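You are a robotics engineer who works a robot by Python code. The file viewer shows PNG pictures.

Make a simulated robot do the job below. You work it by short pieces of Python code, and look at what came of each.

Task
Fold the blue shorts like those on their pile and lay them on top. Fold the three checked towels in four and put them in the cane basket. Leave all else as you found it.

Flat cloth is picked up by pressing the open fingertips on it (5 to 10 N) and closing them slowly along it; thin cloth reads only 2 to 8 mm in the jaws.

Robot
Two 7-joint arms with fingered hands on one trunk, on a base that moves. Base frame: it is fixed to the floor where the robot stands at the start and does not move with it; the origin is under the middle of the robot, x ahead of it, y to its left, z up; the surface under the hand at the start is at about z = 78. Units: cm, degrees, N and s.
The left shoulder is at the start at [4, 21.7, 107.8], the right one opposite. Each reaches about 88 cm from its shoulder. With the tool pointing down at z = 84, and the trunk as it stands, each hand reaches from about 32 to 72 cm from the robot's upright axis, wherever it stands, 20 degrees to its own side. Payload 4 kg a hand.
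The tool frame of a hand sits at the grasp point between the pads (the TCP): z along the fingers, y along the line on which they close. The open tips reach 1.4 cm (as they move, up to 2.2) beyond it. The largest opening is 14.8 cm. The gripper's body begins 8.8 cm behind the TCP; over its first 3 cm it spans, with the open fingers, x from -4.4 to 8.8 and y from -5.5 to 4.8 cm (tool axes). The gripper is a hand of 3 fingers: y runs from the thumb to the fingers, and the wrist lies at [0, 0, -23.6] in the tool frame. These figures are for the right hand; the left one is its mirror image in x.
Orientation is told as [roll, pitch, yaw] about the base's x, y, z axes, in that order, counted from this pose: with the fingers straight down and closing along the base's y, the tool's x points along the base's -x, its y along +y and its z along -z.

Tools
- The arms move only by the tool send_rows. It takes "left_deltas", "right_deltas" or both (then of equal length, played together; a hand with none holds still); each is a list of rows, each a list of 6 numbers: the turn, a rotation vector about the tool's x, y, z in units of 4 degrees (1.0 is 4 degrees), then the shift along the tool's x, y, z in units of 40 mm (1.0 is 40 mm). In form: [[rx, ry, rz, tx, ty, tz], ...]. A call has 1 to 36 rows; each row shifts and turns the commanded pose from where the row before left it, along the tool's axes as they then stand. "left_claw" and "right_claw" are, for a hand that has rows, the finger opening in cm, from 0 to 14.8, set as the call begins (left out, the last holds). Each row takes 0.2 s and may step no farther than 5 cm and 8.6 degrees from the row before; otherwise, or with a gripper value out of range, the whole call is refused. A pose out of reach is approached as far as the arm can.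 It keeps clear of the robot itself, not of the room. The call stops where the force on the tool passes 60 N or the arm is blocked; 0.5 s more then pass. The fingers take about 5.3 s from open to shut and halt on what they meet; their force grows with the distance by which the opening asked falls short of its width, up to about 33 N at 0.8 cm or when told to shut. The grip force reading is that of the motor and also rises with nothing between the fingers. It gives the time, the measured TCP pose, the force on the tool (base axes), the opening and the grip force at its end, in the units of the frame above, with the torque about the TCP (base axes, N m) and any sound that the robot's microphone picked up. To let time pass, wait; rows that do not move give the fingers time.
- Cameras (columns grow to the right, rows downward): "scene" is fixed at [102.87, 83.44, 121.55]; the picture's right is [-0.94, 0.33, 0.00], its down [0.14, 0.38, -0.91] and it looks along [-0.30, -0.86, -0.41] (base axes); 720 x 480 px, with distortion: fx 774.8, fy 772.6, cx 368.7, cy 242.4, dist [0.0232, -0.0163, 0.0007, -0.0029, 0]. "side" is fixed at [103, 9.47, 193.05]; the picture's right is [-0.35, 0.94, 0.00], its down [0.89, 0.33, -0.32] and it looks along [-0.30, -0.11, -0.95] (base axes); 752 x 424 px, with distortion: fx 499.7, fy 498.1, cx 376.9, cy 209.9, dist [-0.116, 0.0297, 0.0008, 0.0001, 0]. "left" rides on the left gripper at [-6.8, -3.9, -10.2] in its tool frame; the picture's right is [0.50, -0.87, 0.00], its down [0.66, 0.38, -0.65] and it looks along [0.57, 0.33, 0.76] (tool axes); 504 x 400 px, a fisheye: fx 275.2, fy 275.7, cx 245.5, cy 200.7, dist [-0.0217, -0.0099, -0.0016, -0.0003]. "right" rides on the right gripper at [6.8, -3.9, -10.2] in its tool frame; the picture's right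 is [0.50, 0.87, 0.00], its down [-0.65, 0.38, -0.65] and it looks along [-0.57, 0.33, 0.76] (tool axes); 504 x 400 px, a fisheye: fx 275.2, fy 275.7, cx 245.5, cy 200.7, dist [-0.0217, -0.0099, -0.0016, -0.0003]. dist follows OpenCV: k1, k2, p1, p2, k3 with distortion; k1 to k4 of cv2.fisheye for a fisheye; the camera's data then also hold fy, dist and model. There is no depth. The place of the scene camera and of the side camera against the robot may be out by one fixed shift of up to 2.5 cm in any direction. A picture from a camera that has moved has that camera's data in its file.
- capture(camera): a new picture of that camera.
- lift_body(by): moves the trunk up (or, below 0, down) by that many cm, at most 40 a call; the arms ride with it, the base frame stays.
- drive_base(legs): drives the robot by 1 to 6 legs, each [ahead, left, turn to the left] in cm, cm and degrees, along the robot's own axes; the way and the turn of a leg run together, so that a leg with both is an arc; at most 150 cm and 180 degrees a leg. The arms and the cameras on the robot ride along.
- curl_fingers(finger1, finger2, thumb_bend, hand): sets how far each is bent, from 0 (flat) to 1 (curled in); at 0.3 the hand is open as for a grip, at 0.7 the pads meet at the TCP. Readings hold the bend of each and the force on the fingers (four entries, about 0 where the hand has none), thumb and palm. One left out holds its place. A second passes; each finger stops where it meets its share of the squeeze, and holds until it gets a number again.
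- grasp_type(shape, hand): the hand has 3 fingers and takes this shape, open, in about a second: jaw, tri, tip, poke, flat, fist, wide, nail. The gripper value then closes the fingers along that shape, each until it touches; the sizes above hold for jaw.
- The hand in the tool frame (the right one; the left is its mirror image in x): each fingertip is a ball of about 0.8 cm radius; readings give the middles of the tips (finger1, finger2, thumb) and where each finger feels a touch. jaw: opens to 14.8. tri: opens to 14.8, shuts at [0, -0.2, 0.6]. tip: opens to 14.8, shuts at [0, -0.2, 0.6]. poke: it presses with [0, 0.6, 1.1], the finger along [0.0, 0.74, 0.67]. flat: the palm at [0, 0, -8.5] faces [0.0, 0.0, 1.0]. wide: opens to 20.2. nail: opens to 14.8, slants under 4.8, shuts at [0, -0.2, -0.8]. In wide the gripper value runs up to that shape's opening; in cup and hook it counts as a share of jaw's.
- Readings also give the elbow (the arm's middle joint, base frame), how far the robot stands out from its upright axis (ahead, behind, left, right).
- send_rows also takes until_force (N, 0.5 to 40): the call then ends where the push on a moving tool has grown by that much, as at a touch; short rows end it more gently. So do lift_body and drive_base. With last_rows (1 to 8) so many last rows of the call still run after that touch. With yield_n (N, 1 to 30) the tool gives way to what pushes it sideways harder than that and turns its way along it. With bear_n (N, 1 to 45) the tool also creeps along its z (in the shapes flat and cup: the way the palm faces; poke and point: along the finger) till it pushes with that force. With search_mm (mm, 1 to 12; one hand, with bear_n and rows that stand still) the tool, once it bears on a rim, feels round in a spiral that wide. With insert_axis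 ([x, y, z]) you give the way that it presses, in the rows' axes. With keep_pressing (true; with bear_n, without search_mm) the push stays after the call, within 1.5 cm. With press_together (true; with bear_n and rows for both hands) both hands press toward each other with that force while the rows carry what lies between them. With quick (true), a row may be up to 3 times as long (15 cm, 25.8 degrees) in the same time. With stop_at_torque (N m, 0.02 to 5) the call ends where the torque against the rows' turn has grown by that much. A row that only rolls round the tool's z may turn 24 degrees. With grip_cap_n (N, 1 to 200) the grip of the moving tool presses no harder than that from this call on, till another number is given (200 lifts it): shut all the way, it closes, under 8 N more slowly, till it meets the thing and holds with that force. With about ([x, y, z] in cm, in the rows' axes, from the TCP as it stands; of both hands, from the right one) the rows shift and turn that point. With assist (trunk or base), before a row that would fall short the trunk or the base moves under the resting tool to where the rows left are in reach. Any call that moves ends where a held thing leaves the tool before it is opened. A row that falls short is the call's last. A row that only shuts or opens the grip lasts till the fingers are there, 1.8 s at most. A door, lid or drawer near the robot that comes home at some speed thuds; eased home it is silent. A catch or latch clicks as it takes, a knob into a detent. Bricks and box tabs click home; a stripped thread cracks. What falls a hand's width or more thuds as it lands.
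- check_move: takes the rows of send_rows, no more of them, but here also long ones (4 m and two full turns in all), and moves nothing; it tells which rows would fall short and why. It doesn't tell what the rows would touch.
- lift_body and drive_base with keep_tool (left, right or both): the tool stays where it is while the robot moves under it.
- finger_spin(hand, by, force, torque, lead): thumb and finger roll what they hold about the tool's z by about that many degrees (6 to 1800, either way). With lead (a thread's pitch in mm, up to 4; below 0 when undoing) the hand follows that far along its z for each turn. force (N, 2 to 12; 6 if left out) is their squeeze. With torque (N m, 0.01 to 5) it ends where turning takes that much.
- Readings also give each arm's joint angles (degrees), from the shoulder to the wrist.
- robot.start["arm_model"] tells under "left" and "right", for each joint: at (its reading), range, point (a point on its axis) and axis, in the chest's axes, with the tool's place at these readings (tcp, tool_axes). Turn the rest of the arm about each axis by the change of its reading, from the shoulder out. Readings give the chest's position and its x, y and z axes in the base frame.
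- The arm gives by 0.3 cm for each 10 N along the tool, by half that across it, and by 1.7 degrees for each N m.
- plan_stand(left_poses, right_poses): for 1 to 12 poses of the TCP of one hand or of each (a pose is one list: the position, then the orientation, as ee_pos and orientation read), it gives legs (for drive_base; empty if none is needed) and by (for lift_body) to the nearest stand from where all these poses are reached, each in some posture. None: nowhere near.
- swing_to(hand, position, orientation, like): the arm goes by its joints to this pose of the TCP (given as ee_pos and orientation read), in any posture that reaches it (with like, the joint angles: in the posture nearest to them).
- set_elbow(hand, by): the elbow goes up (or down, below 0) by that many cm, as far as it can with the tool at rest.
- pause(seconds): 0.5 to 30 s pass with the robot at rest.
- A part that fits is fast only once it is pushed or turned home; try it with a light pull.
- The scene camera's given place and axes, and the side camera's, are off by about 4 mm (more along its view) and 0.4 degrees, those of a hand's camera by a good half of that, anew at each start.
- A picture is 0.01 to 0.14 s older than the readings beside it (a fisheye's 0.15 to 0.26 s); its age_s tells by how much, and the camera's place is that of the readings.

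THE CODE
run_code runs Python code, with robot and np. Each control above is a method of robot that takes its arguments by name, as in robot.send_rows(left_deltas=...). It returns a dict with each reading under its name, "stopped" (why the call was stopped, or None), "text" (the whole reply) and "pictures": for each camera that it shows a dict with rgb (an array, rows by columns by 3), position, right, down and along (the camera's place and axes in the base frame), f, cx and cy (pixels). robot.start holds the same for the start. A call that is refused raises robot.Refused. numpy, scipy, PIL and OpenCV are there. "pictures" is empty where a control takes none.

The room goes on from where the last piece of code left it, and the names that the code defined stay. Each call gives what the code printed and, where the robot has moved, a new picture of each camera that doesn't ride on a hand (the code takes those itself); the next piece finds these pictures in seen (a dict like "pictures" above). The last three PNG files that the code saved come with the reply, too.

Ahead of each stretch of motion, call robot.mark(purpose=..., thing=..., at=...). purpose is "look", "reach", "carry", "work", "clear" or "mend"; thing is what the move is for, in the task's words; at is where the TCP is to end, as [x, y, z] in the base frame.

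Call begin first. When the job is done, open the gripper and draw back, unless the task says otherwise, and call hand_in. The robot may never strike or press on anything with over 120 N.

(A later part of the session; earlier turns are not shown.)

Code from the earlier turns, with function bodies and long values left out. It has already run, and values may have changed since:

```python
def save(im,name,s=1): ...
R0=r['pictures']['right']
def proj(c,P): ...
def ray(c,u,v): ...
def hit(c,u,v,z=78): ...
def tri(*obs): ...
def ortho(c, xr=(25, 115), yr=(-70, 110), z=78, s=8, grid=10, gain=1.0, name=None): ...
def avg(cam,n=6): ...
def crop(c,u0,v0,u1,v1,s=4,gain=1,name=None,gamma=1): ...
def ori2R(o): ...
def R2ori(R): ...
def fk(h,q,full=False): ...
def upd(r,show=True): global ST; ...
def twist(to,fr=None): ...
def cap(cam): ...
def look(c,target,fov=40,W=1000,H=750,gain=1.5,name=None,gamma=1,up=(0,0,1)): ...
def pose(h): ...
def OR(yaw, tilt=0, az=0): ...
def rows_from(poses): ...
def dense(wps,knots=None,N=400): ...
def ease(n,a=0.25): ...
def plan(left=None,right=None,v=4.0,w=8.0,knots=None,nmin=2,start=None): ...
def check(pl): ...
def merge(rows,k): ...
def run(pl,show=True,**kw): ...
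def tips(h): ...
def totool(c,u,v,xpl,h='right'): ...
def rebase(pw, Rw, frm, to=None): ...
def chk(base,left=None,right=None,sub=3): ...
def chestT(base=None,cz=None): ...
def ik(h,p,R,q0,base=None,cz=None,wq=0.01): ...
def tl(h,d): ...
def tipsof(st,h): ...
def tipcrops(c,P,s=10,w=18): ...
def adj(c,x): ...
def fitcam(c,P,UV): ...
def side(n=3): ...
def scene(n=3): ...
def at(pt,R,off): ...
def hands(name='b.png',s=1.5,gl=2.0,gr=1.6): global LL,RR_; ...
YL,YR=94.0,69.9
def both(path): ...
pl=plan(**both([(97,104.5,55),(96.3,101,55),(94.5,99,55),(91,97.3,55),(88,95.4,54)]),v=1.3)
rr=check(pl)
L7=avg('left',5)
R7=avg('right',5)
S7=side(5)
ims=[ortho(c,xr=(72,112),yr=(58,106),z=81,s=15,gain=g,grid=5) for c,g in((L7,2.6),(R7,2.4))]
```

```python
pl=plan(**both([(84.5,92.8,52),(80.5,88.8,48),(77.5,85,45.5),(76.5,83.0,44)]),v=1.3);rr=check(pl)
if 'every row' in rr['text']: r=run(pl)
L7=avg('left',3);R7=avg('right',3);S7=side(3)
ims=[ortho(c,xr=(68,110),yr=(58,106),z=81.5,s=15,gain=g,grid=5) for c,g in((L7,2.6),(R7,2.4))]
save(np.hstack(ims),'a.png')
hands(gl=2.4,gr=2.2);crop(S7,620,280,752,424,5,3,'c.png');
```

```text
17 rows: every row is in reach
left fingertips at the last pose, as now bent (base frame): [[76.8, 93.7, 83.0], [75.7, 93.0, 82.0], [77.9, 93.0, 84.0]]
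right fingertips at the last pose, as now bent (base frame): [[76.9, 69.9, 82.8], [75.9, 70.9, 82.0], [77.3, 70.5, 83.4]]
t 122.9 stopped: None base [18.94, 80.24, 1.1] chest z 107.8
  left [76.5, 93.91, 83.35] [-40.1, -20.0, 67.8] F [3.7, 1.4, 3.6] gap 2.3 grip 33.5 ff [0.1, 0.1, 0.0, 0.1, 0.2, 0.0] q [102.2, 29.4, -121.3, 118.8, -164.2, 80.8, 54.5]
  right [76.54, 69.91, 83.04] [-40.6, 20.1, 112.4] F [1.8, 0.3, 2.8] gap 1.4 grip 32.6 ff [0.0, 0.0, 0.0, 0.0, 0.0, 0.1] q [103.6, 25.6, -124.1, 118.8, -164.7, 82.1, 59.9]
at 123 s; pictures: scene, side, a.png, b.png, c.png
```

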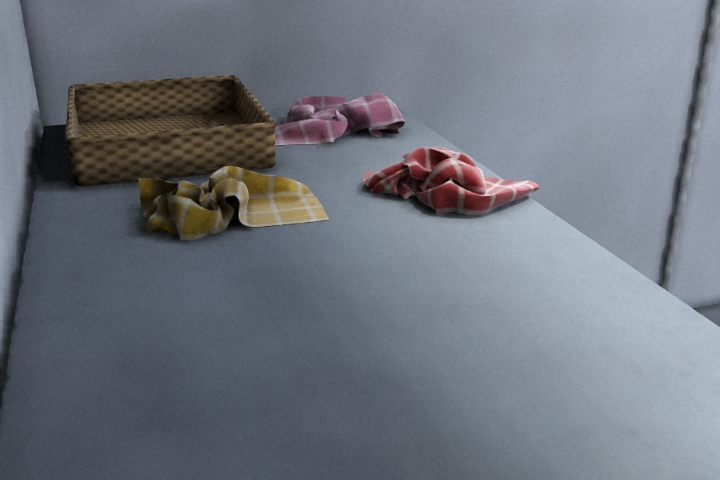

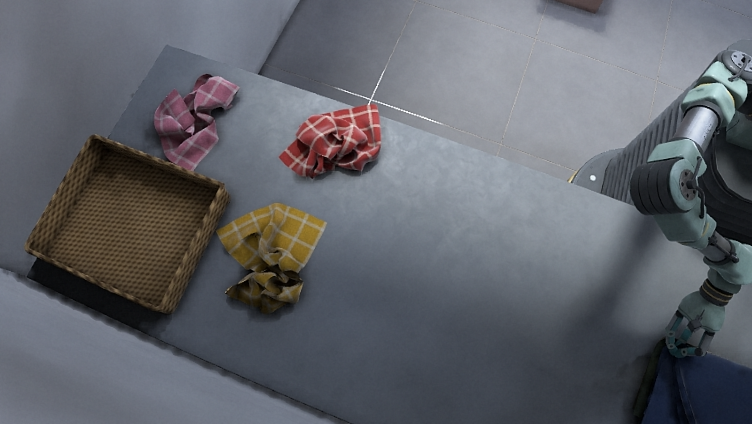

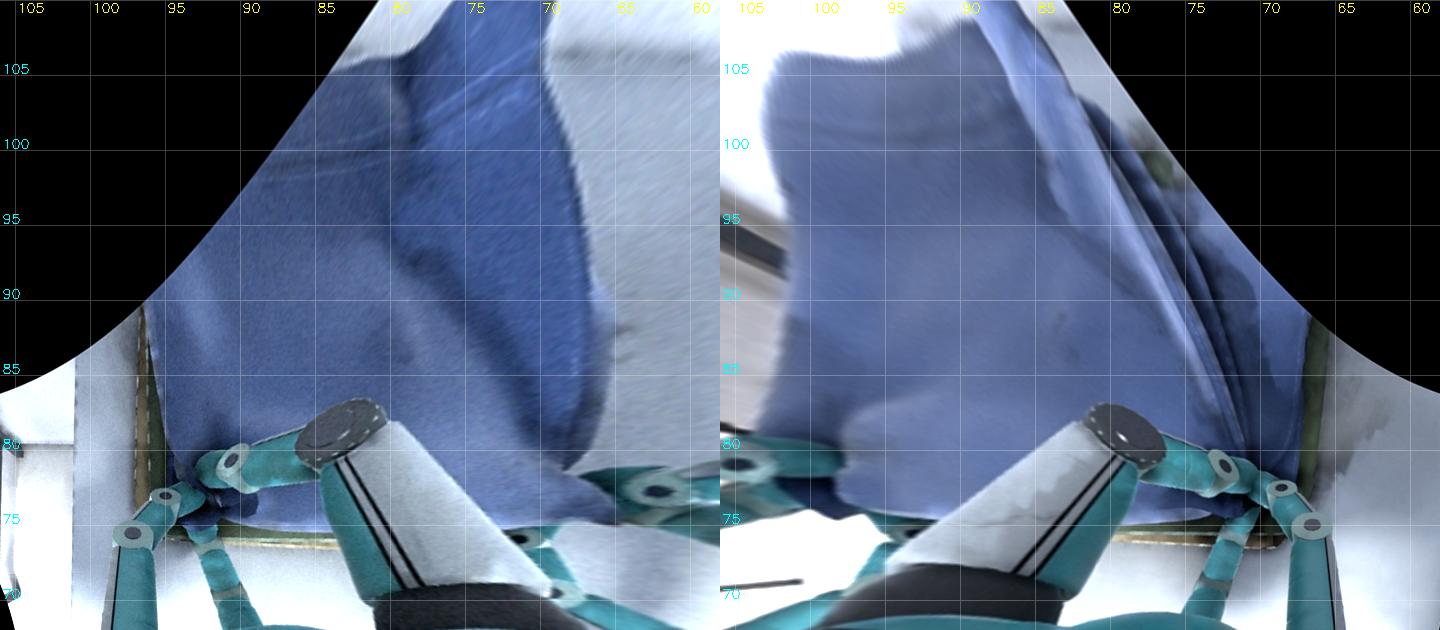

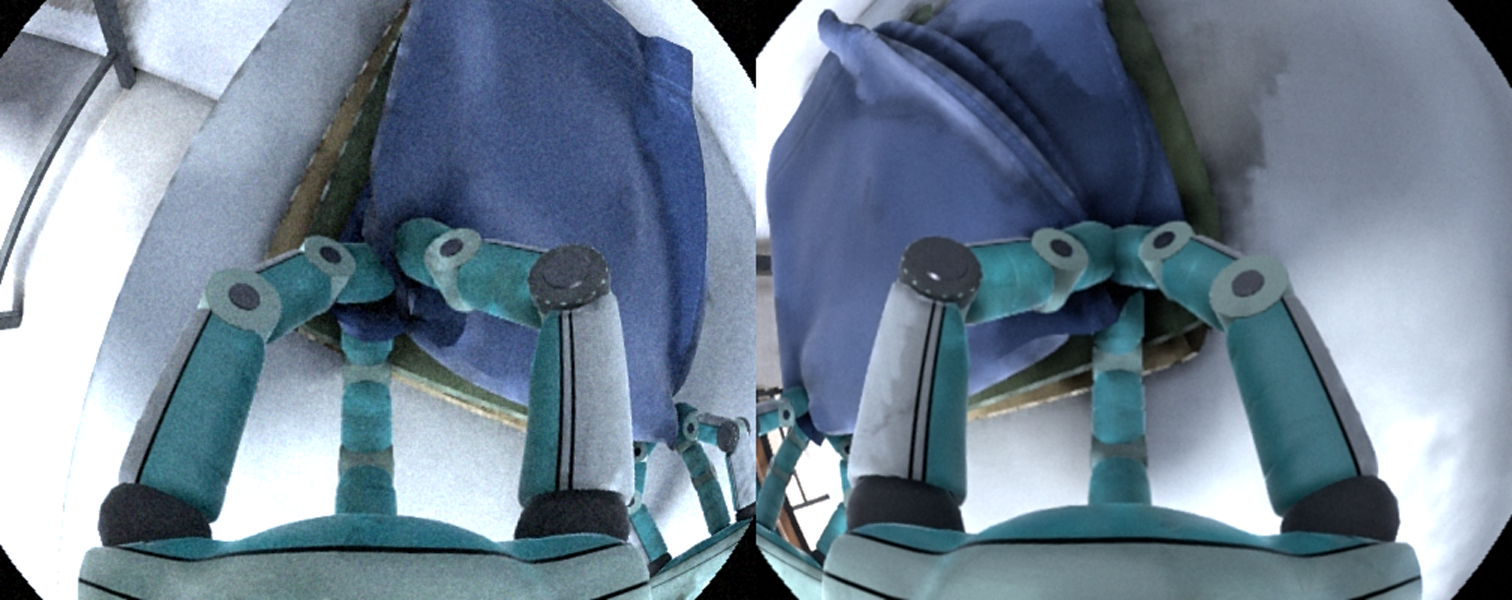

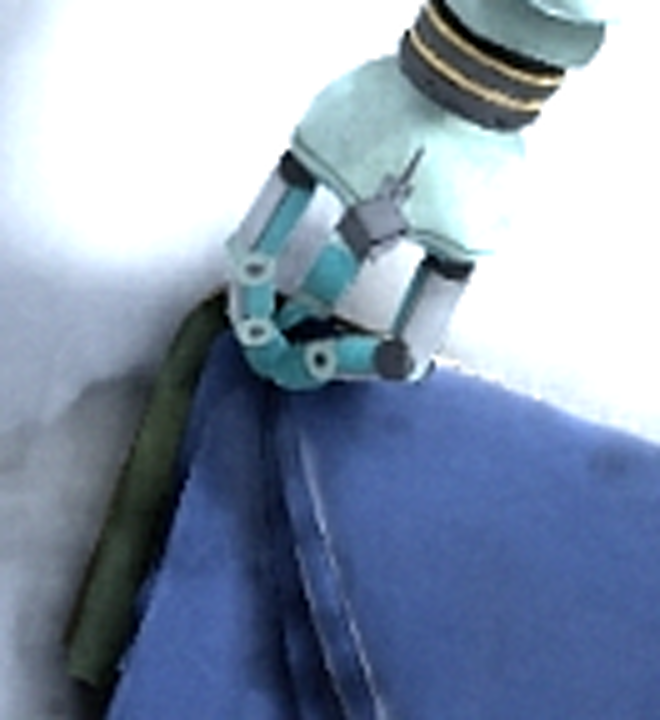

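```python
robot.mark(purpose='clear',thing='blue shorts',at=[70,96,97])
pl=plan(left=[((76.3,94.3,84.3),OR(60,43,180)),((75.6,95,85.6),OR(60,41,180))],right=[((76.3,69.6,84.1),OR(120,43,180)),((75.6,68.9,85.4),OR(120,41,180))],v=1,nmin=8);rr=check(pl)
r=run(pl,left_claw=8,right_claw=8)
pl=plan(left=[((73,95.5,89.5),OR(60,38,180)),((74,94,99),OR(60,38,180))],right=[((73,68.4,89.5),OR(120,38,180)),((74,66,99),OR(120,38,180))],v=2.5,knots=[0,1,2.4]);rr=check(pl)
if 'every row' in rr['text']: r=run(pl)
L7=avg('left',3);R7=avg('right',3);S7=side(3)
ims=[ortho(c,xr=(68,110),yr=(58,106),z=81.5,s=15,gain=g,grid=5) for c,g in((L7,2.6),(R7,2.4))]
save(np.hstack(ims),'a.png')
hands(gl=2.4,gr=2.2);crop(S7,620,280,752,424,5,3,'c.png');
```

```text
8 rows: every row is in reach
left fingertips at the last pose, as now bent (base frame): [[75.9, 94.7, 85.3], [74.8, 94.1, 84.3], [77.1, 94.0, 86.1]]
right fingertips at the last pose, as now bent (base frame): [[76.0, 68.9, 85.1], [74.9, 69.9, 84.4], [76.4, 69.5, 85.7]]
t 125.3 stopped: None base [18.94, 80.24, 1.1] chest z 107.8
  left [75.6, 95.01, 85.33] [-36.7, -19.4, 66.6] F [1.8, 0.3, -2.5] gap 8.05 grip 0.0 ff [0.0, 0.1, 0.0, 0.1, 0.0, 0.1] q [105.7, 31.5, -120.1, 120.2, -156.7, 80.1, 50.0]
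  right [75.61, 68.97, 85.35] [-36.5, 19.4, 113.8] F [1.2, 0.8, 1.1] gap 8.12 grip 0.1 ff [0.1, 0.0, 0.0, 0.0, 0.0, 0.0] q [107.5, 27.8, -122.2, 120.1, -155.6, 80.9, 54.7]
9 rows: every row is in reach
left fingertips at the last pose, as now bent (base frame): [[74.4, 98.8, 98.5], [71.1, 91.6, 95.9], [77.7, 91.6, 101.0]]
right fingertips at the last pose, as now bent (base frame): [[74.4, 61.1, 98.5], [71.0, 68.4, 95.9], [77.6, 68.4, 101.1]]
t 127.6 stopped: None base [18.94, 80.24, 1.1] chest z 107.77
  left [74.05, 93.96, 98.95] [-33.8, -18.0, 65.2] F [0.8, 1.0, -1.5] gap 8.03 grip 0.1 ff [0.0, 0.0, 0.0, 0.0, 0.1, 0.0] q [122.0, 32.4, -112.0, 118.7, -131.3, 83.2, 35.2]
  right [73.97, 65.93, 98.97] [-34.1, 17.7, 114.6] F [0.7, -0.6, 0.3] gap 8.12 grip 0.0 ff [0.1, 0.1, 0.0, 0.0, 0.0, 0.0] q [124.7, 35.6, -115.4, 121.1, -130.7, 81.4, 37.1]
at 128 s; pictures: scene, side, a.png, b.png, c.png
```

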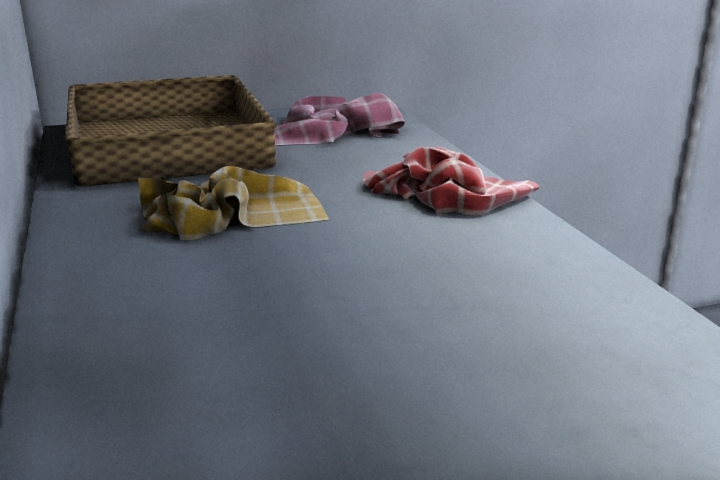

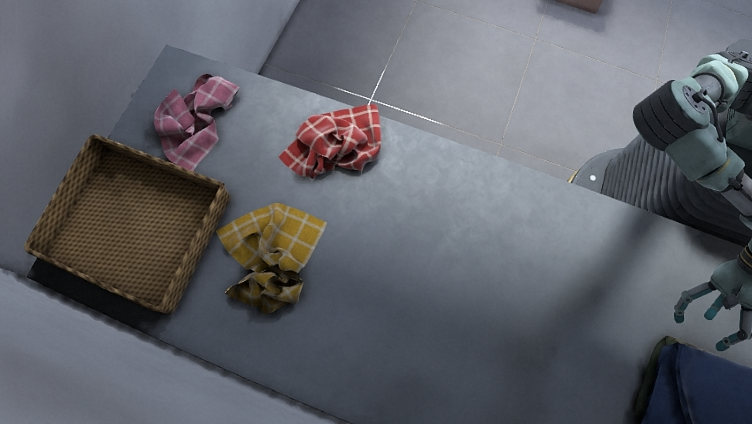

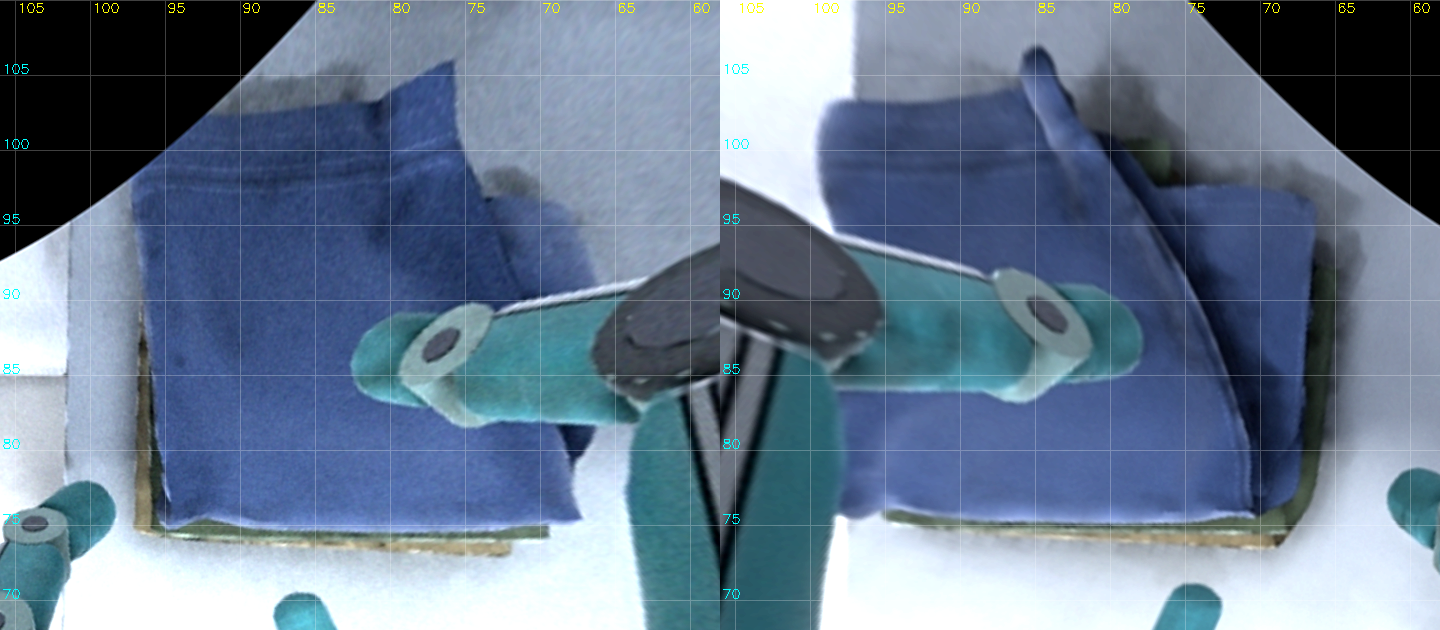

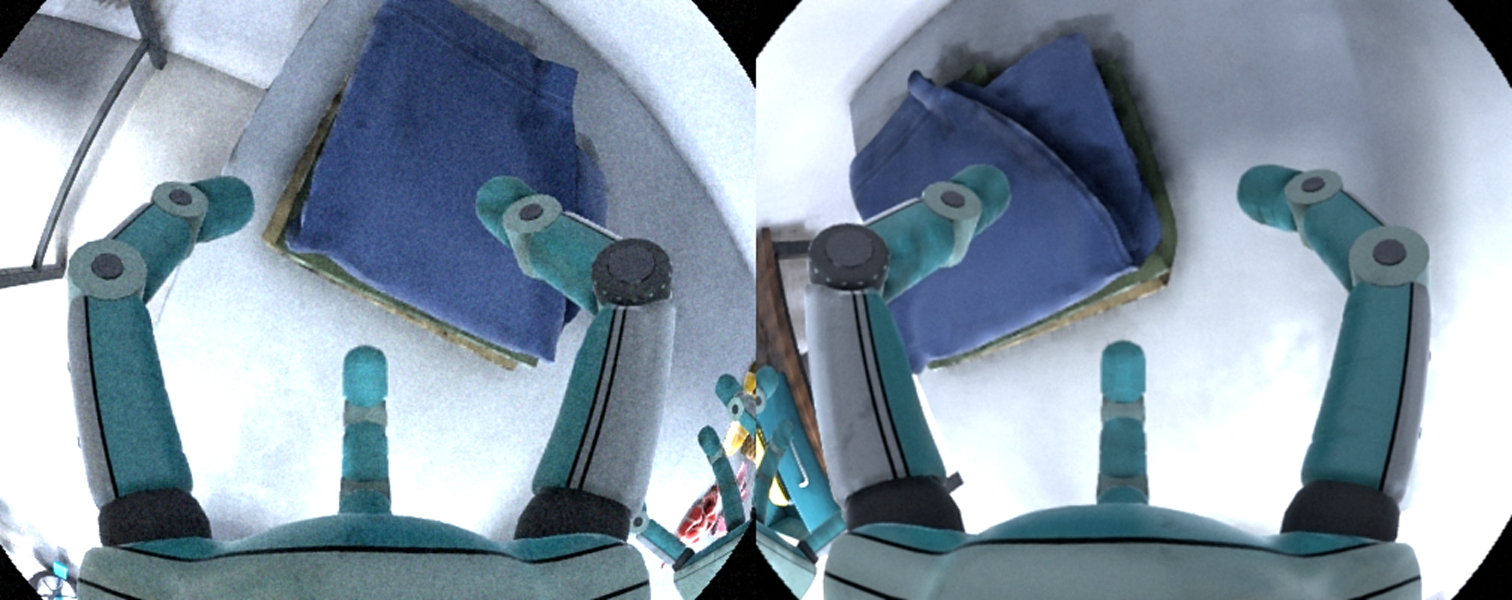

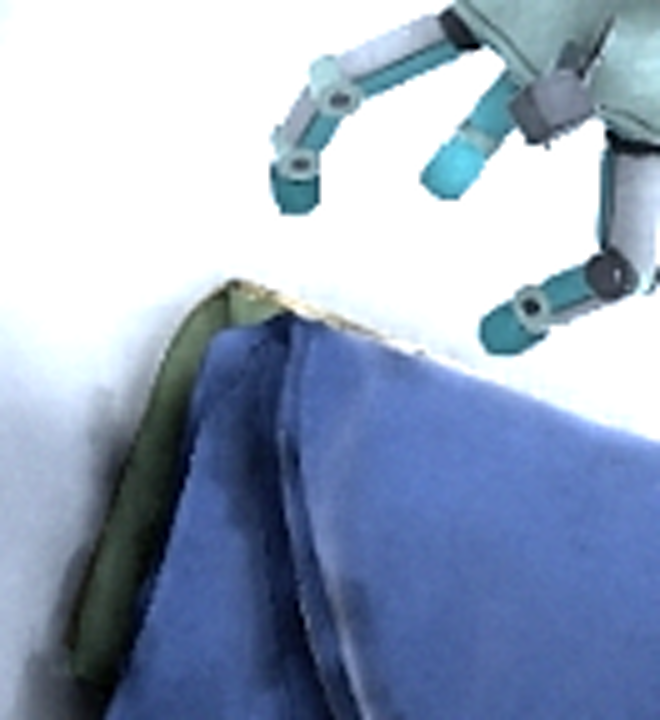

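```python
print('waist corner',tri((L7,577/1.5,70/1.5),(R7,(916-756)/1.5,71/1.5)))
print('band seam at side',tri((L7,573/1.5,110/1.5),(R7,(938-756)/1.5,91/1.5)))
print('fold right',tri((L7,555/1.5,361/1.5),(R7,(1135-756)/1.5,268/1.5)))
print('fold left',tri((L7,289/1.5,250/1.5),(R7,(917-756)/1.5,373/1.5)))
L7=avg('left',8);R7=avg('right',8)
look(L7,(90,82,82),75,W=1000,H=800,gain=2.8,name='a.png');look(R7,(90,80,82),75,W=1000,H=800,gain=2.8,name='b.png');
```

```text
waist corner (array([99.96, 80.  , 87.12]), [0.06682991174186262, 0.06682991174187165])
band seam at side (array([96.35, 78.7 , 86.3 ]), [0.21613820390422828, 0.21613820390424457])
fold right (array([75.35, 69.77, 84.14]), [0.057523108921440864, 0.057523108921391036])
fold left (array([74.99, 95.  , 83.39]), [0.3679649368886797, 0.3679649368886673])
at 128 s; pictures: a.png, b.png
```

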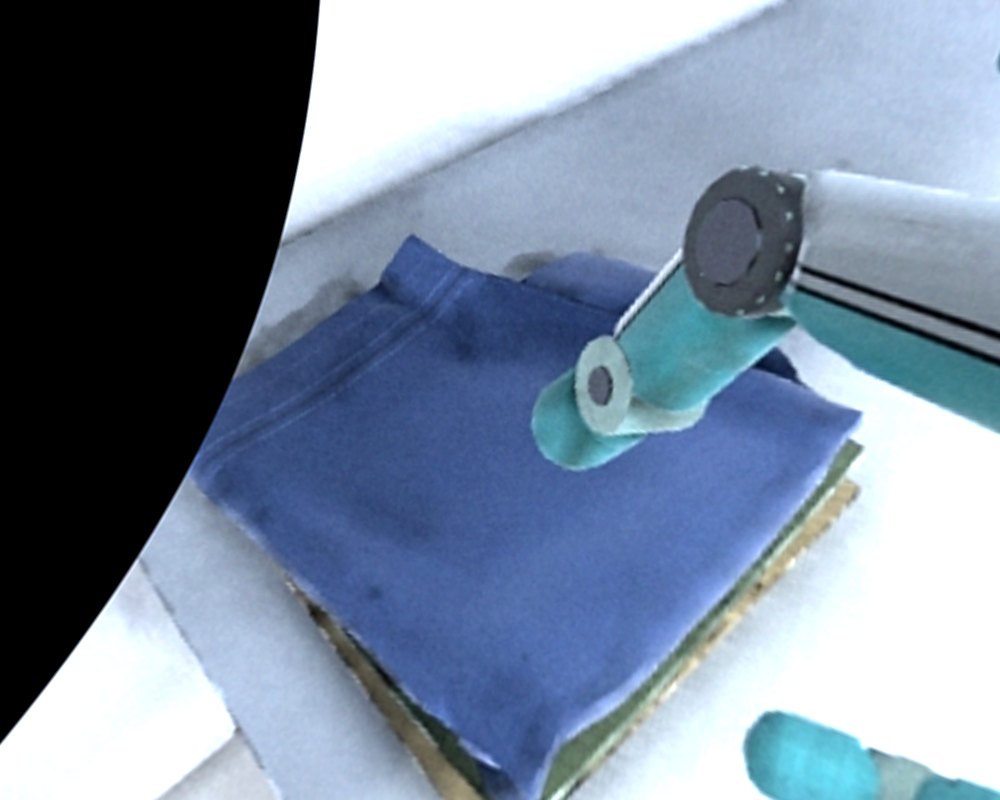

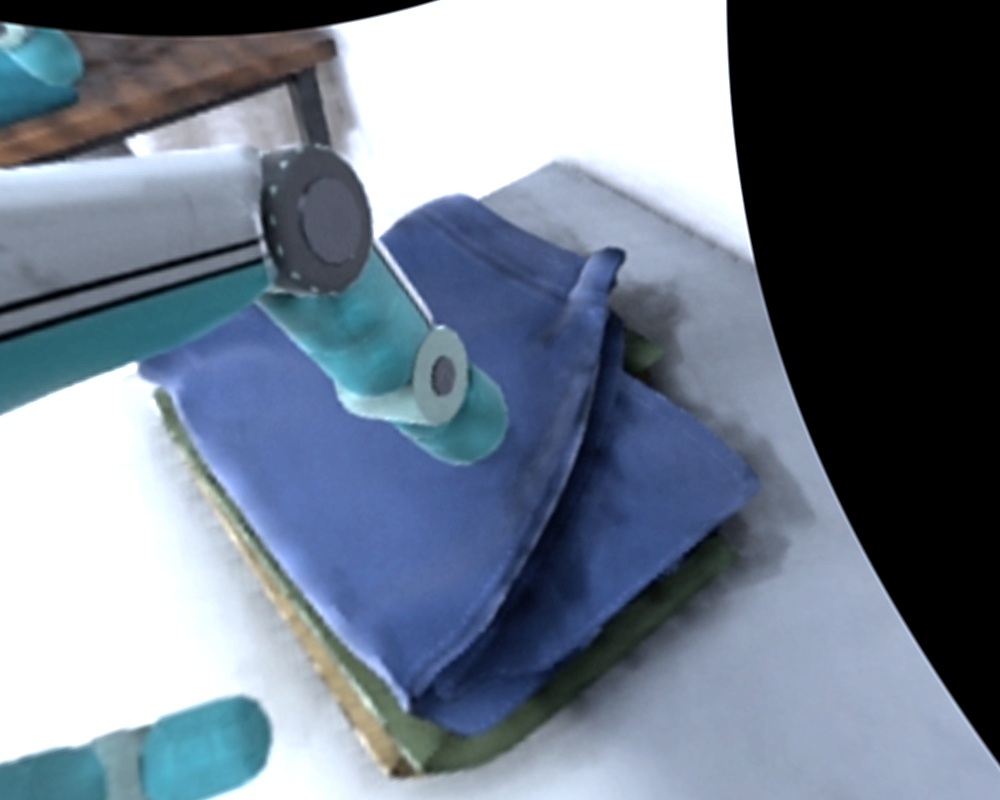

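```python
Rk=OR(120,40,198)
robot.mark(purpose='work',thing='blue shorts',at=[97.3,78.8,83.6])
pl=plan(right=[((91,80,95),Rk),((96.6,84.5,88.3),Rk)],v=2.2,knots=[0,2.5,4]);rr=check(pl)
chk(None,right=[((96.6,84.5,88.3),Rk),((97.2,81.8,86.6),Rk),((97.3,78.8,83.5),Rk)])
if 'every row' in rr['text']:
    r=run(pl,right_claw=0.8)
    pl=plan(right=[((97.1,81.8,86.6),Rk),((97.3,79.7,84.7),Rk),((97.3,78.7,83.6),Rk)],v=1);rr=check(pl)
    if 'every row' in rr['text']: r=run(pl,until_force=8)
hands(gl=2.4,gr=2.2)
```

```text
23 rows: every row is in reach
right fingertips at the last pose, as now bent (base frame): [[97.3, 79.9, 86.9], [93.5, 87.2, 85.7], [100.1, 86.7, 90.9]]
every row is in reach
right fingertips at the last pose, as now bent (base frame): [[98.1, 74.2, 82.1], [94.2, 81.6, 80.9], [100.9, 81.0, 86.1]]
t 133.4 stopped: None base [18.94, 80.24, 1.1] chest z 107.76
  left [74.06, 94.07, 98.94] [-33.8, -18.0, 65.3] F [0.9, 0.7, -1.8] gap 8.03 grip 0.1 ff [0.0, 0.1, 0.0, 0.0, 0.1, 0.0] q [122.1, 32.4, -112.0, 118.9, -131.4, 83.3, 35.4]
  right [96.69, 84.51, 88.34] [-39.2, 7.8, 117.1] F [0.1, 0.2, 1.8] gap 0.85 grip 0.1 ff [0.0, 0.0, 0.0, 0.0, 0.0, 0.0] q [93.7, -0.8, -103.8, 43.2, -114.7, 56.5, 8.5]
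10 rows: every row is in reach
right fingertips at the last pose, as now bent (base frame): [[97.7, 77.7, 82.9], [96.8, 79.4, 82.6], [98.4, 79.3, 83.9]]
t 137.2 stopped: None base [18.94, 80.24, 1.1] chest z 107.76
  left [74.05, 94.07, 98.95] [-33.8, -18.0, 65.3] F [0.7, 0.6, -1.6] gap 8.03 grip 0.2 ff [0.0, 0.1, 0.1, 0.0, 0.1, 0.0] q [122.1, 32.4, -112.0, 118.9, -131.4, 83.3, 35.4]
  right [97.24, 78.7, 83.63] [-39.6, 7.8, 117.4] F [0.2, 1.8, 4.2] gap 0.83 grip 0.1 ff [0.1, 0.1, 0.0, 0.1, 0.0, 0.1] q [89.6, 7.2, -104.1, 49.1, -116.9, 50.5, 10.2]
at 137 s; pictures: scene, side, b.png
```

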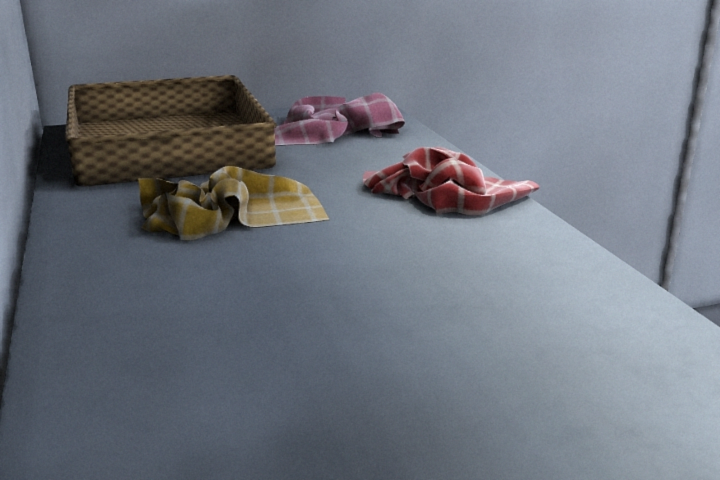

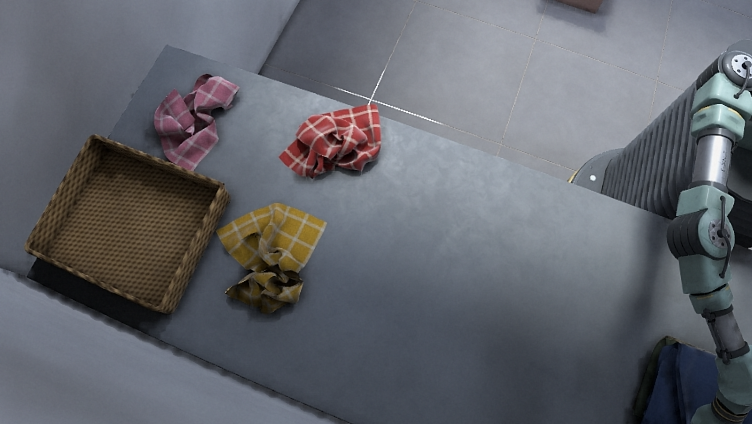

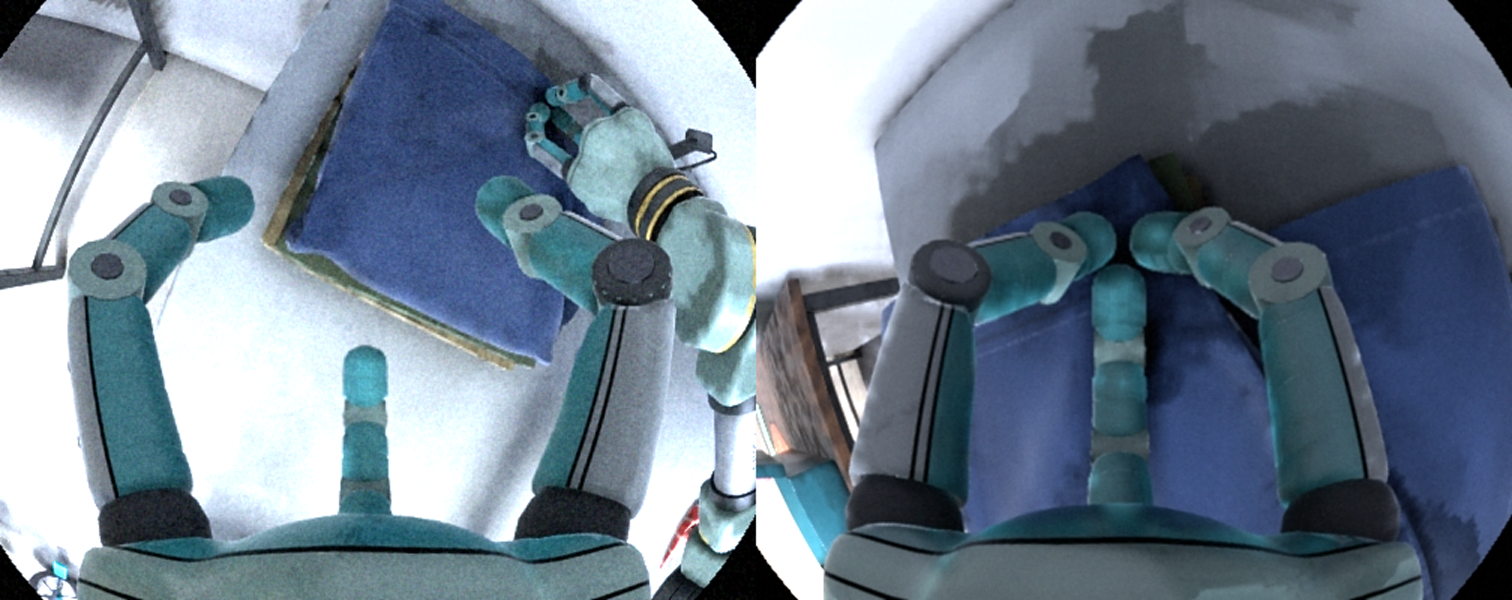

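```python
S8=side(10);C8=scene(10)
print('wall line',hit(S8,260,73,0),hit(S8,300,0,0),'table corner',hit(S8,166.5,45,78))
print('basket top corners',tri((S8,92,134),(C8,235,75)),tri((S8,226,184),(C8,274,123)),tri((S8,168,312),(C8,67,139)),tri((S8,25,248),(C8,69,86)))
a=ortho(S8,xr=(36,70),yr=(-37,-5),z=80,s=26,gain=1.4,grid=5);b=crop(C8,350,135,550,225,7,1.7)
save(a,'a.png');save(b,'b.png');crop(R0,0,0,160,150,6,1.4,'c.png');
```

```text
wall line [  0.15 -85.69   0.  ] [-44.82 -85.58   0.  ] table corner [ 42.31 -76.76  78.  ]
basket top corners (array([ 76.15, -75.64,  86.35]), [0.1613077043034567, 0.16130770430344424]) (array([ 76.66, -37.84,  86.18]), [0.12420280555020681, 0.12420280555024037]) (array([107.98, -36.66,  86.81]), [0.24032850376312515, 0.24032850376315462]) (array([107.64, -75.94,  86.3 ]), [0.16845199564517332, 0.16845199564517074])
at 137 s; pictures: a.png, b.png, c.png
```

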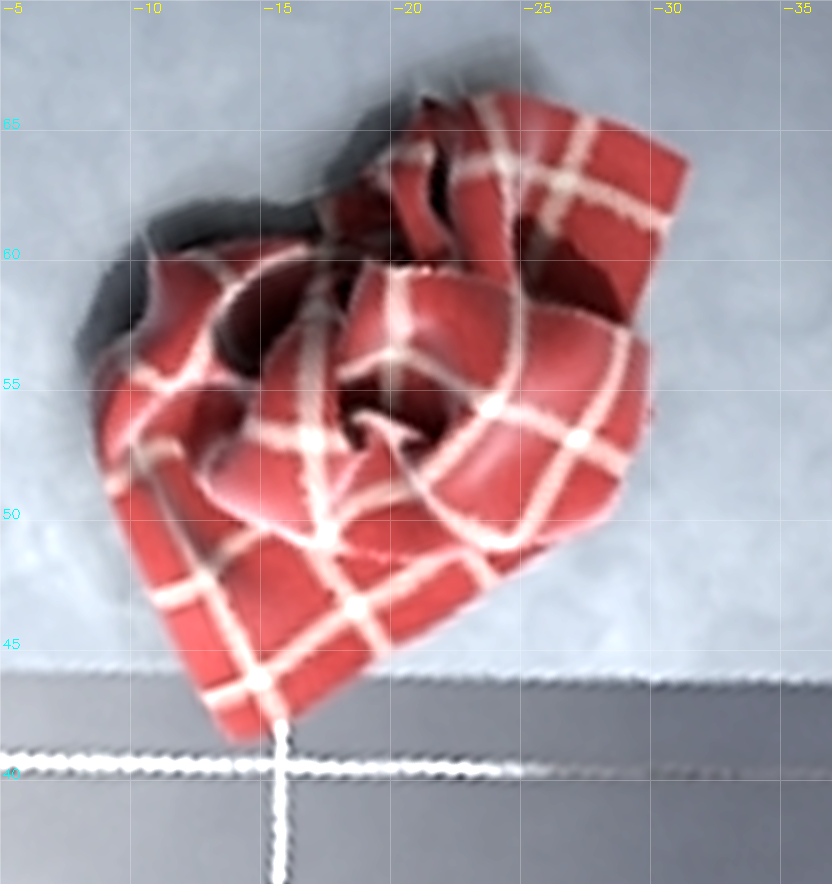

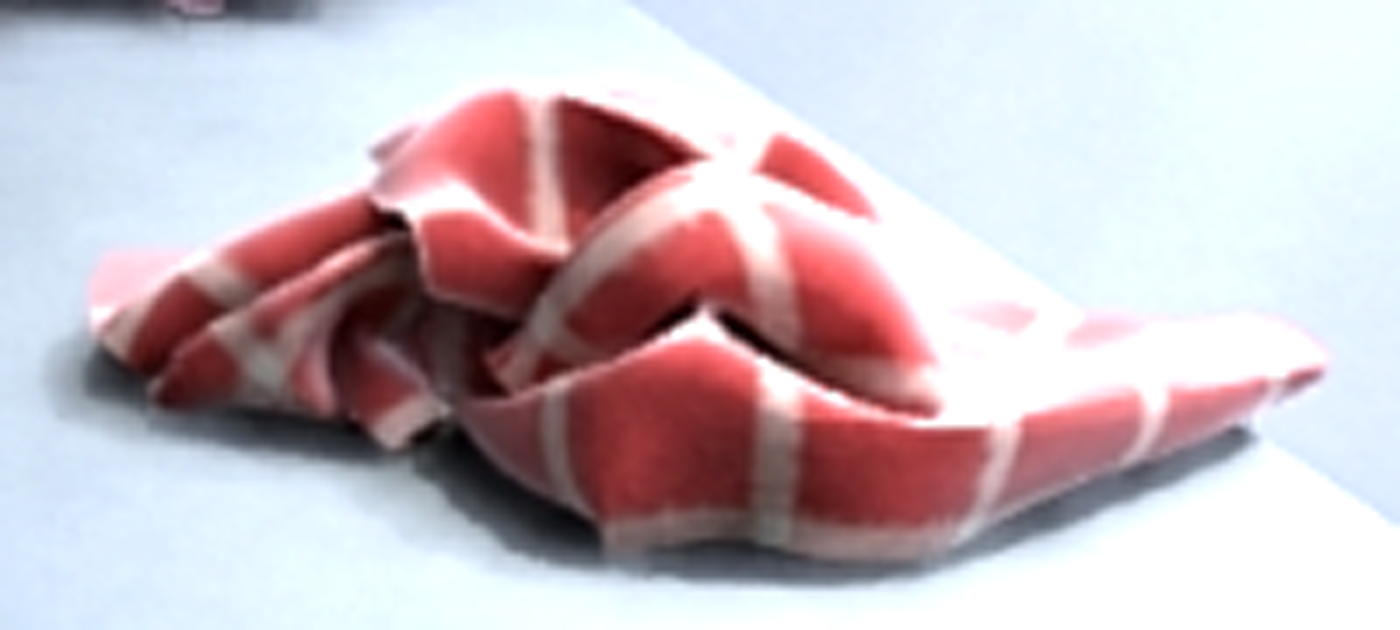

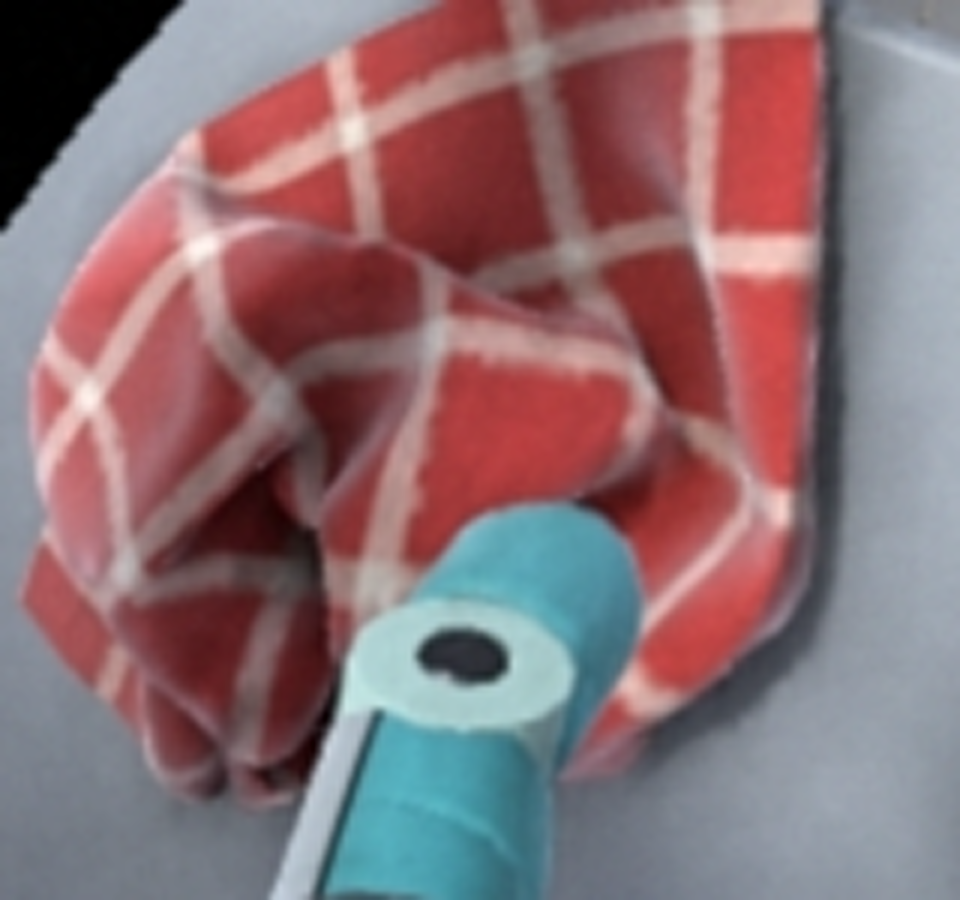

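```python
P5=(18,-5,0)
Rw=rebase((62,-28,95),OR(144),P5);Lw=rebase((64,3,99),OR(85),P5)
robot.mark(purpose='clear',thing='blue shorts',at=list(Rw[0]))
pL,RLn=pose('left')
pl=plan(right=[((96,78,88),OR(120,39,198)),((84,70,95),OR(128,25,195)),Rw],left=[((73,93.5,99),OR(63,33,180)),((70,91.5,99),OR(72,20,180)),Lw],v=3.2,knots=[0,1,2.6,5.5]);rr=check(pl)
if 'every row' in rr['text']:
    n=len(pl['left_deltas']);k=n*11//20
    r=run({a:b[:k] for a,b in pl.items()},right_claw=4,show=False)
    L7=avg('left',3);R7=avg('right',3);hands(gl=2.4,gr=2.2)
    r=run({a:b[k:] for a,b in pl.items()})
    look(R7,(88,80,82),75,W=1000,H=800,gain=2.6,name='a.png');look(L7,(88,80,82),75,W=1000,H=800,gain=2.6,name='c.png')
```

```text
26 rows: every row is in reach
left fingertips at the last pose, as now bent (base frame): [[62.7, 93.4, 98.4], [62.1, 85.0, 98.4], [69.6, 88.7, 98.4]]
right fingertips at the last pose, as now bent (base frame): [[63.8, 57.1, 94.3], [62.3, 58.4, 94.3], [64.1, 59.1, 94.3]]
t 145.2 stopped: None base [18.94, 80.24, 1.1] chest z 107.87
  left [64.74, 88.99, 98.99] [-0.1, 0.0, 86.1] F [0.2, -0.4, -0.6] gap 8.03 grip 0.2 ff [0.1, 0.0, 0.0, 0.1, 0.1, 0.0] q [118.9, 23.8, -103.0, 101.1, -96.2, 101.9, 36.5]
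  right [63.38, 58.08, 94.84] [-0.1, -0.1, 145.0] F [0.3, -0.2, 0.4] gap 4.12 grip 0.1 ff [0.0, 0.0, 0.0, 0.0, 0.0, 0.1] q [124.4, 45.2, -116.9, 113.5, -97.7, 95.6, -22.1]
at 145 s; pictures: scene, side, b.png, a.png, c.png
```

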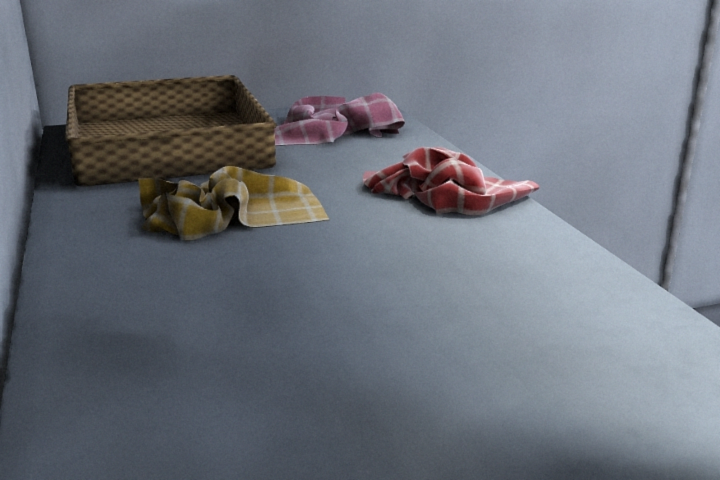

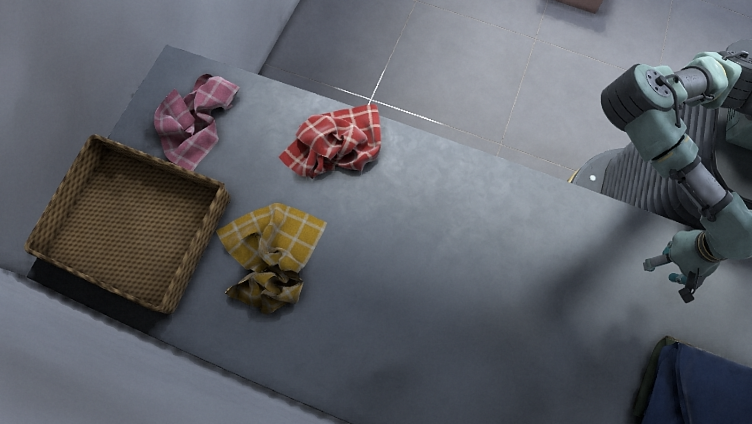

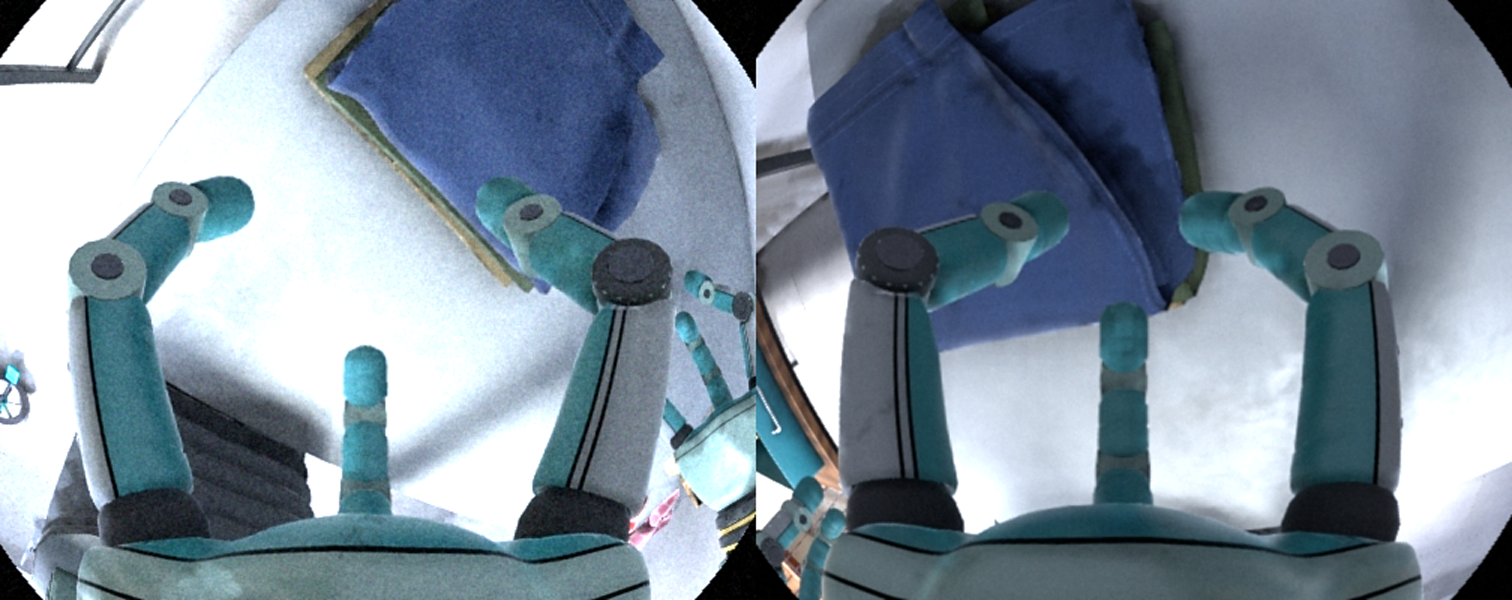

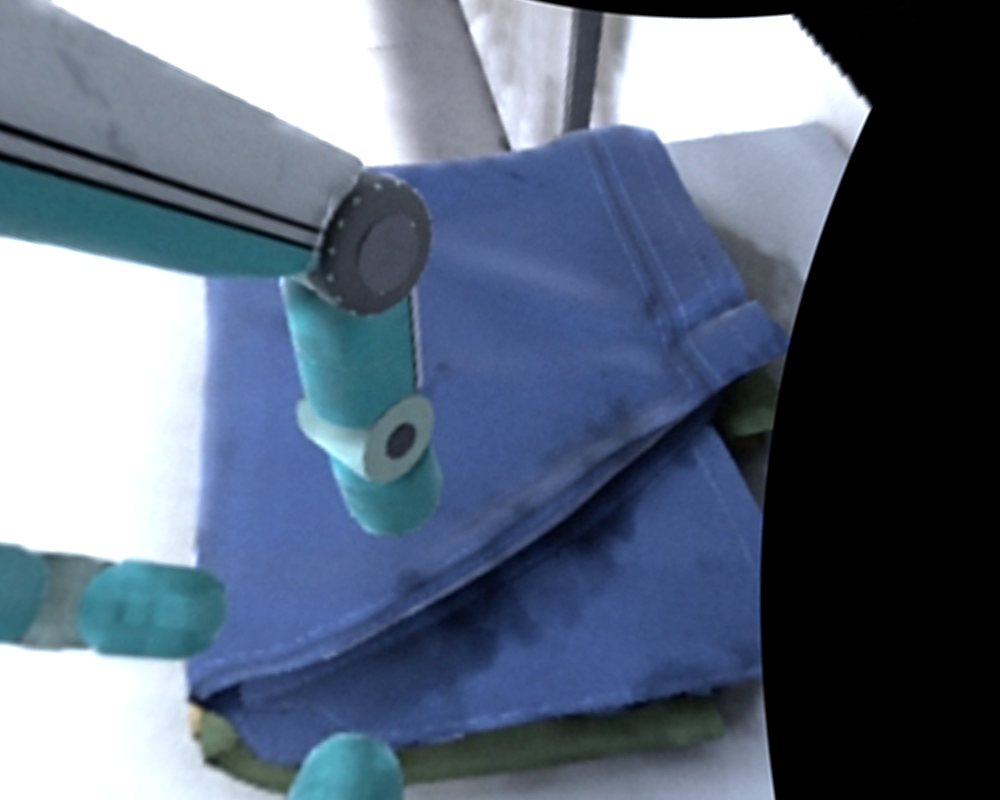

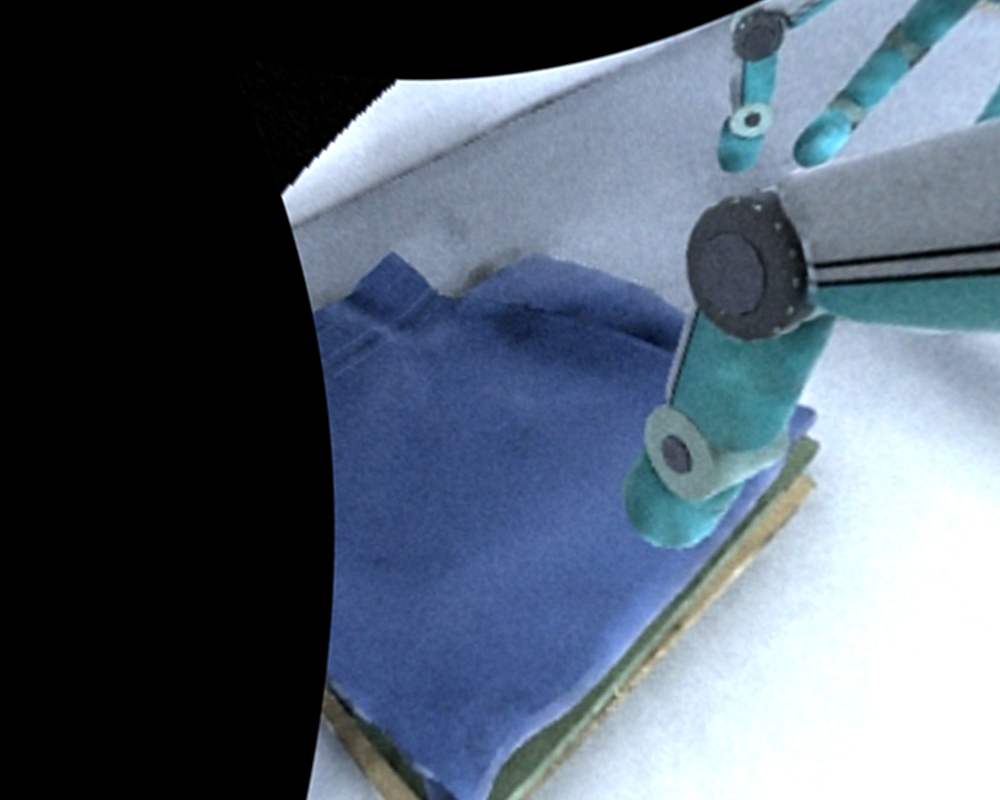

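```python
print('waist corner now',tri((L7,665/1.5,55/1.5),(R7,(932-756)/1.5,0)))
robot.mark(purpose='reach',thing='red checked towel',at=[62,-28,95])
r=upd(robot.drive_base(legs=[twist(P5)]))
L9=avg('left',5);R9=avg('right',5)
look(R9,(55,-22,80),70,W=1100,H=850,gain=1.5,name='a.png',up=(1,0,0));look(L9,(55,-20,80),50,W=1100,H=850,gain=1.7,name='c.png');hands(gl=1.5,gr=1.4)
```

```text
waist corner now (array([99.78, 77.88, 84.95]), [0.06217874583370184, 0.062178745833700234])
t 150.4 stopped: None base [16.49, -6.67, -1.6] chest z 107.87
  left [63.04, 0.42, 98.98] [-0.1, 0.0, 83.7] F [0.0, -0.5, -0.3] gap 8.03 grip 0.1 ff [0.0, 0.0, 0.0, 0.0, 0.1, 0.0] q [118.9, 23.9, -103.1, 101.2, -96.2, 101.9, 36.4]
  right [60.39, -30.46, 94.87] [-0.2, -0.2, 142.6] F [-0.7, -0.1, 0.1] gap 4.12 grip 0.1 ff [0.1, 0.0, 0.0, 0.0, 0.1, 0.0] q [124.4, 45.2, -116.8, 113.5, -97.6, 95.6, -22.1]
at 150 s; pictures: scene, side, a.png, c.png, b.png
```

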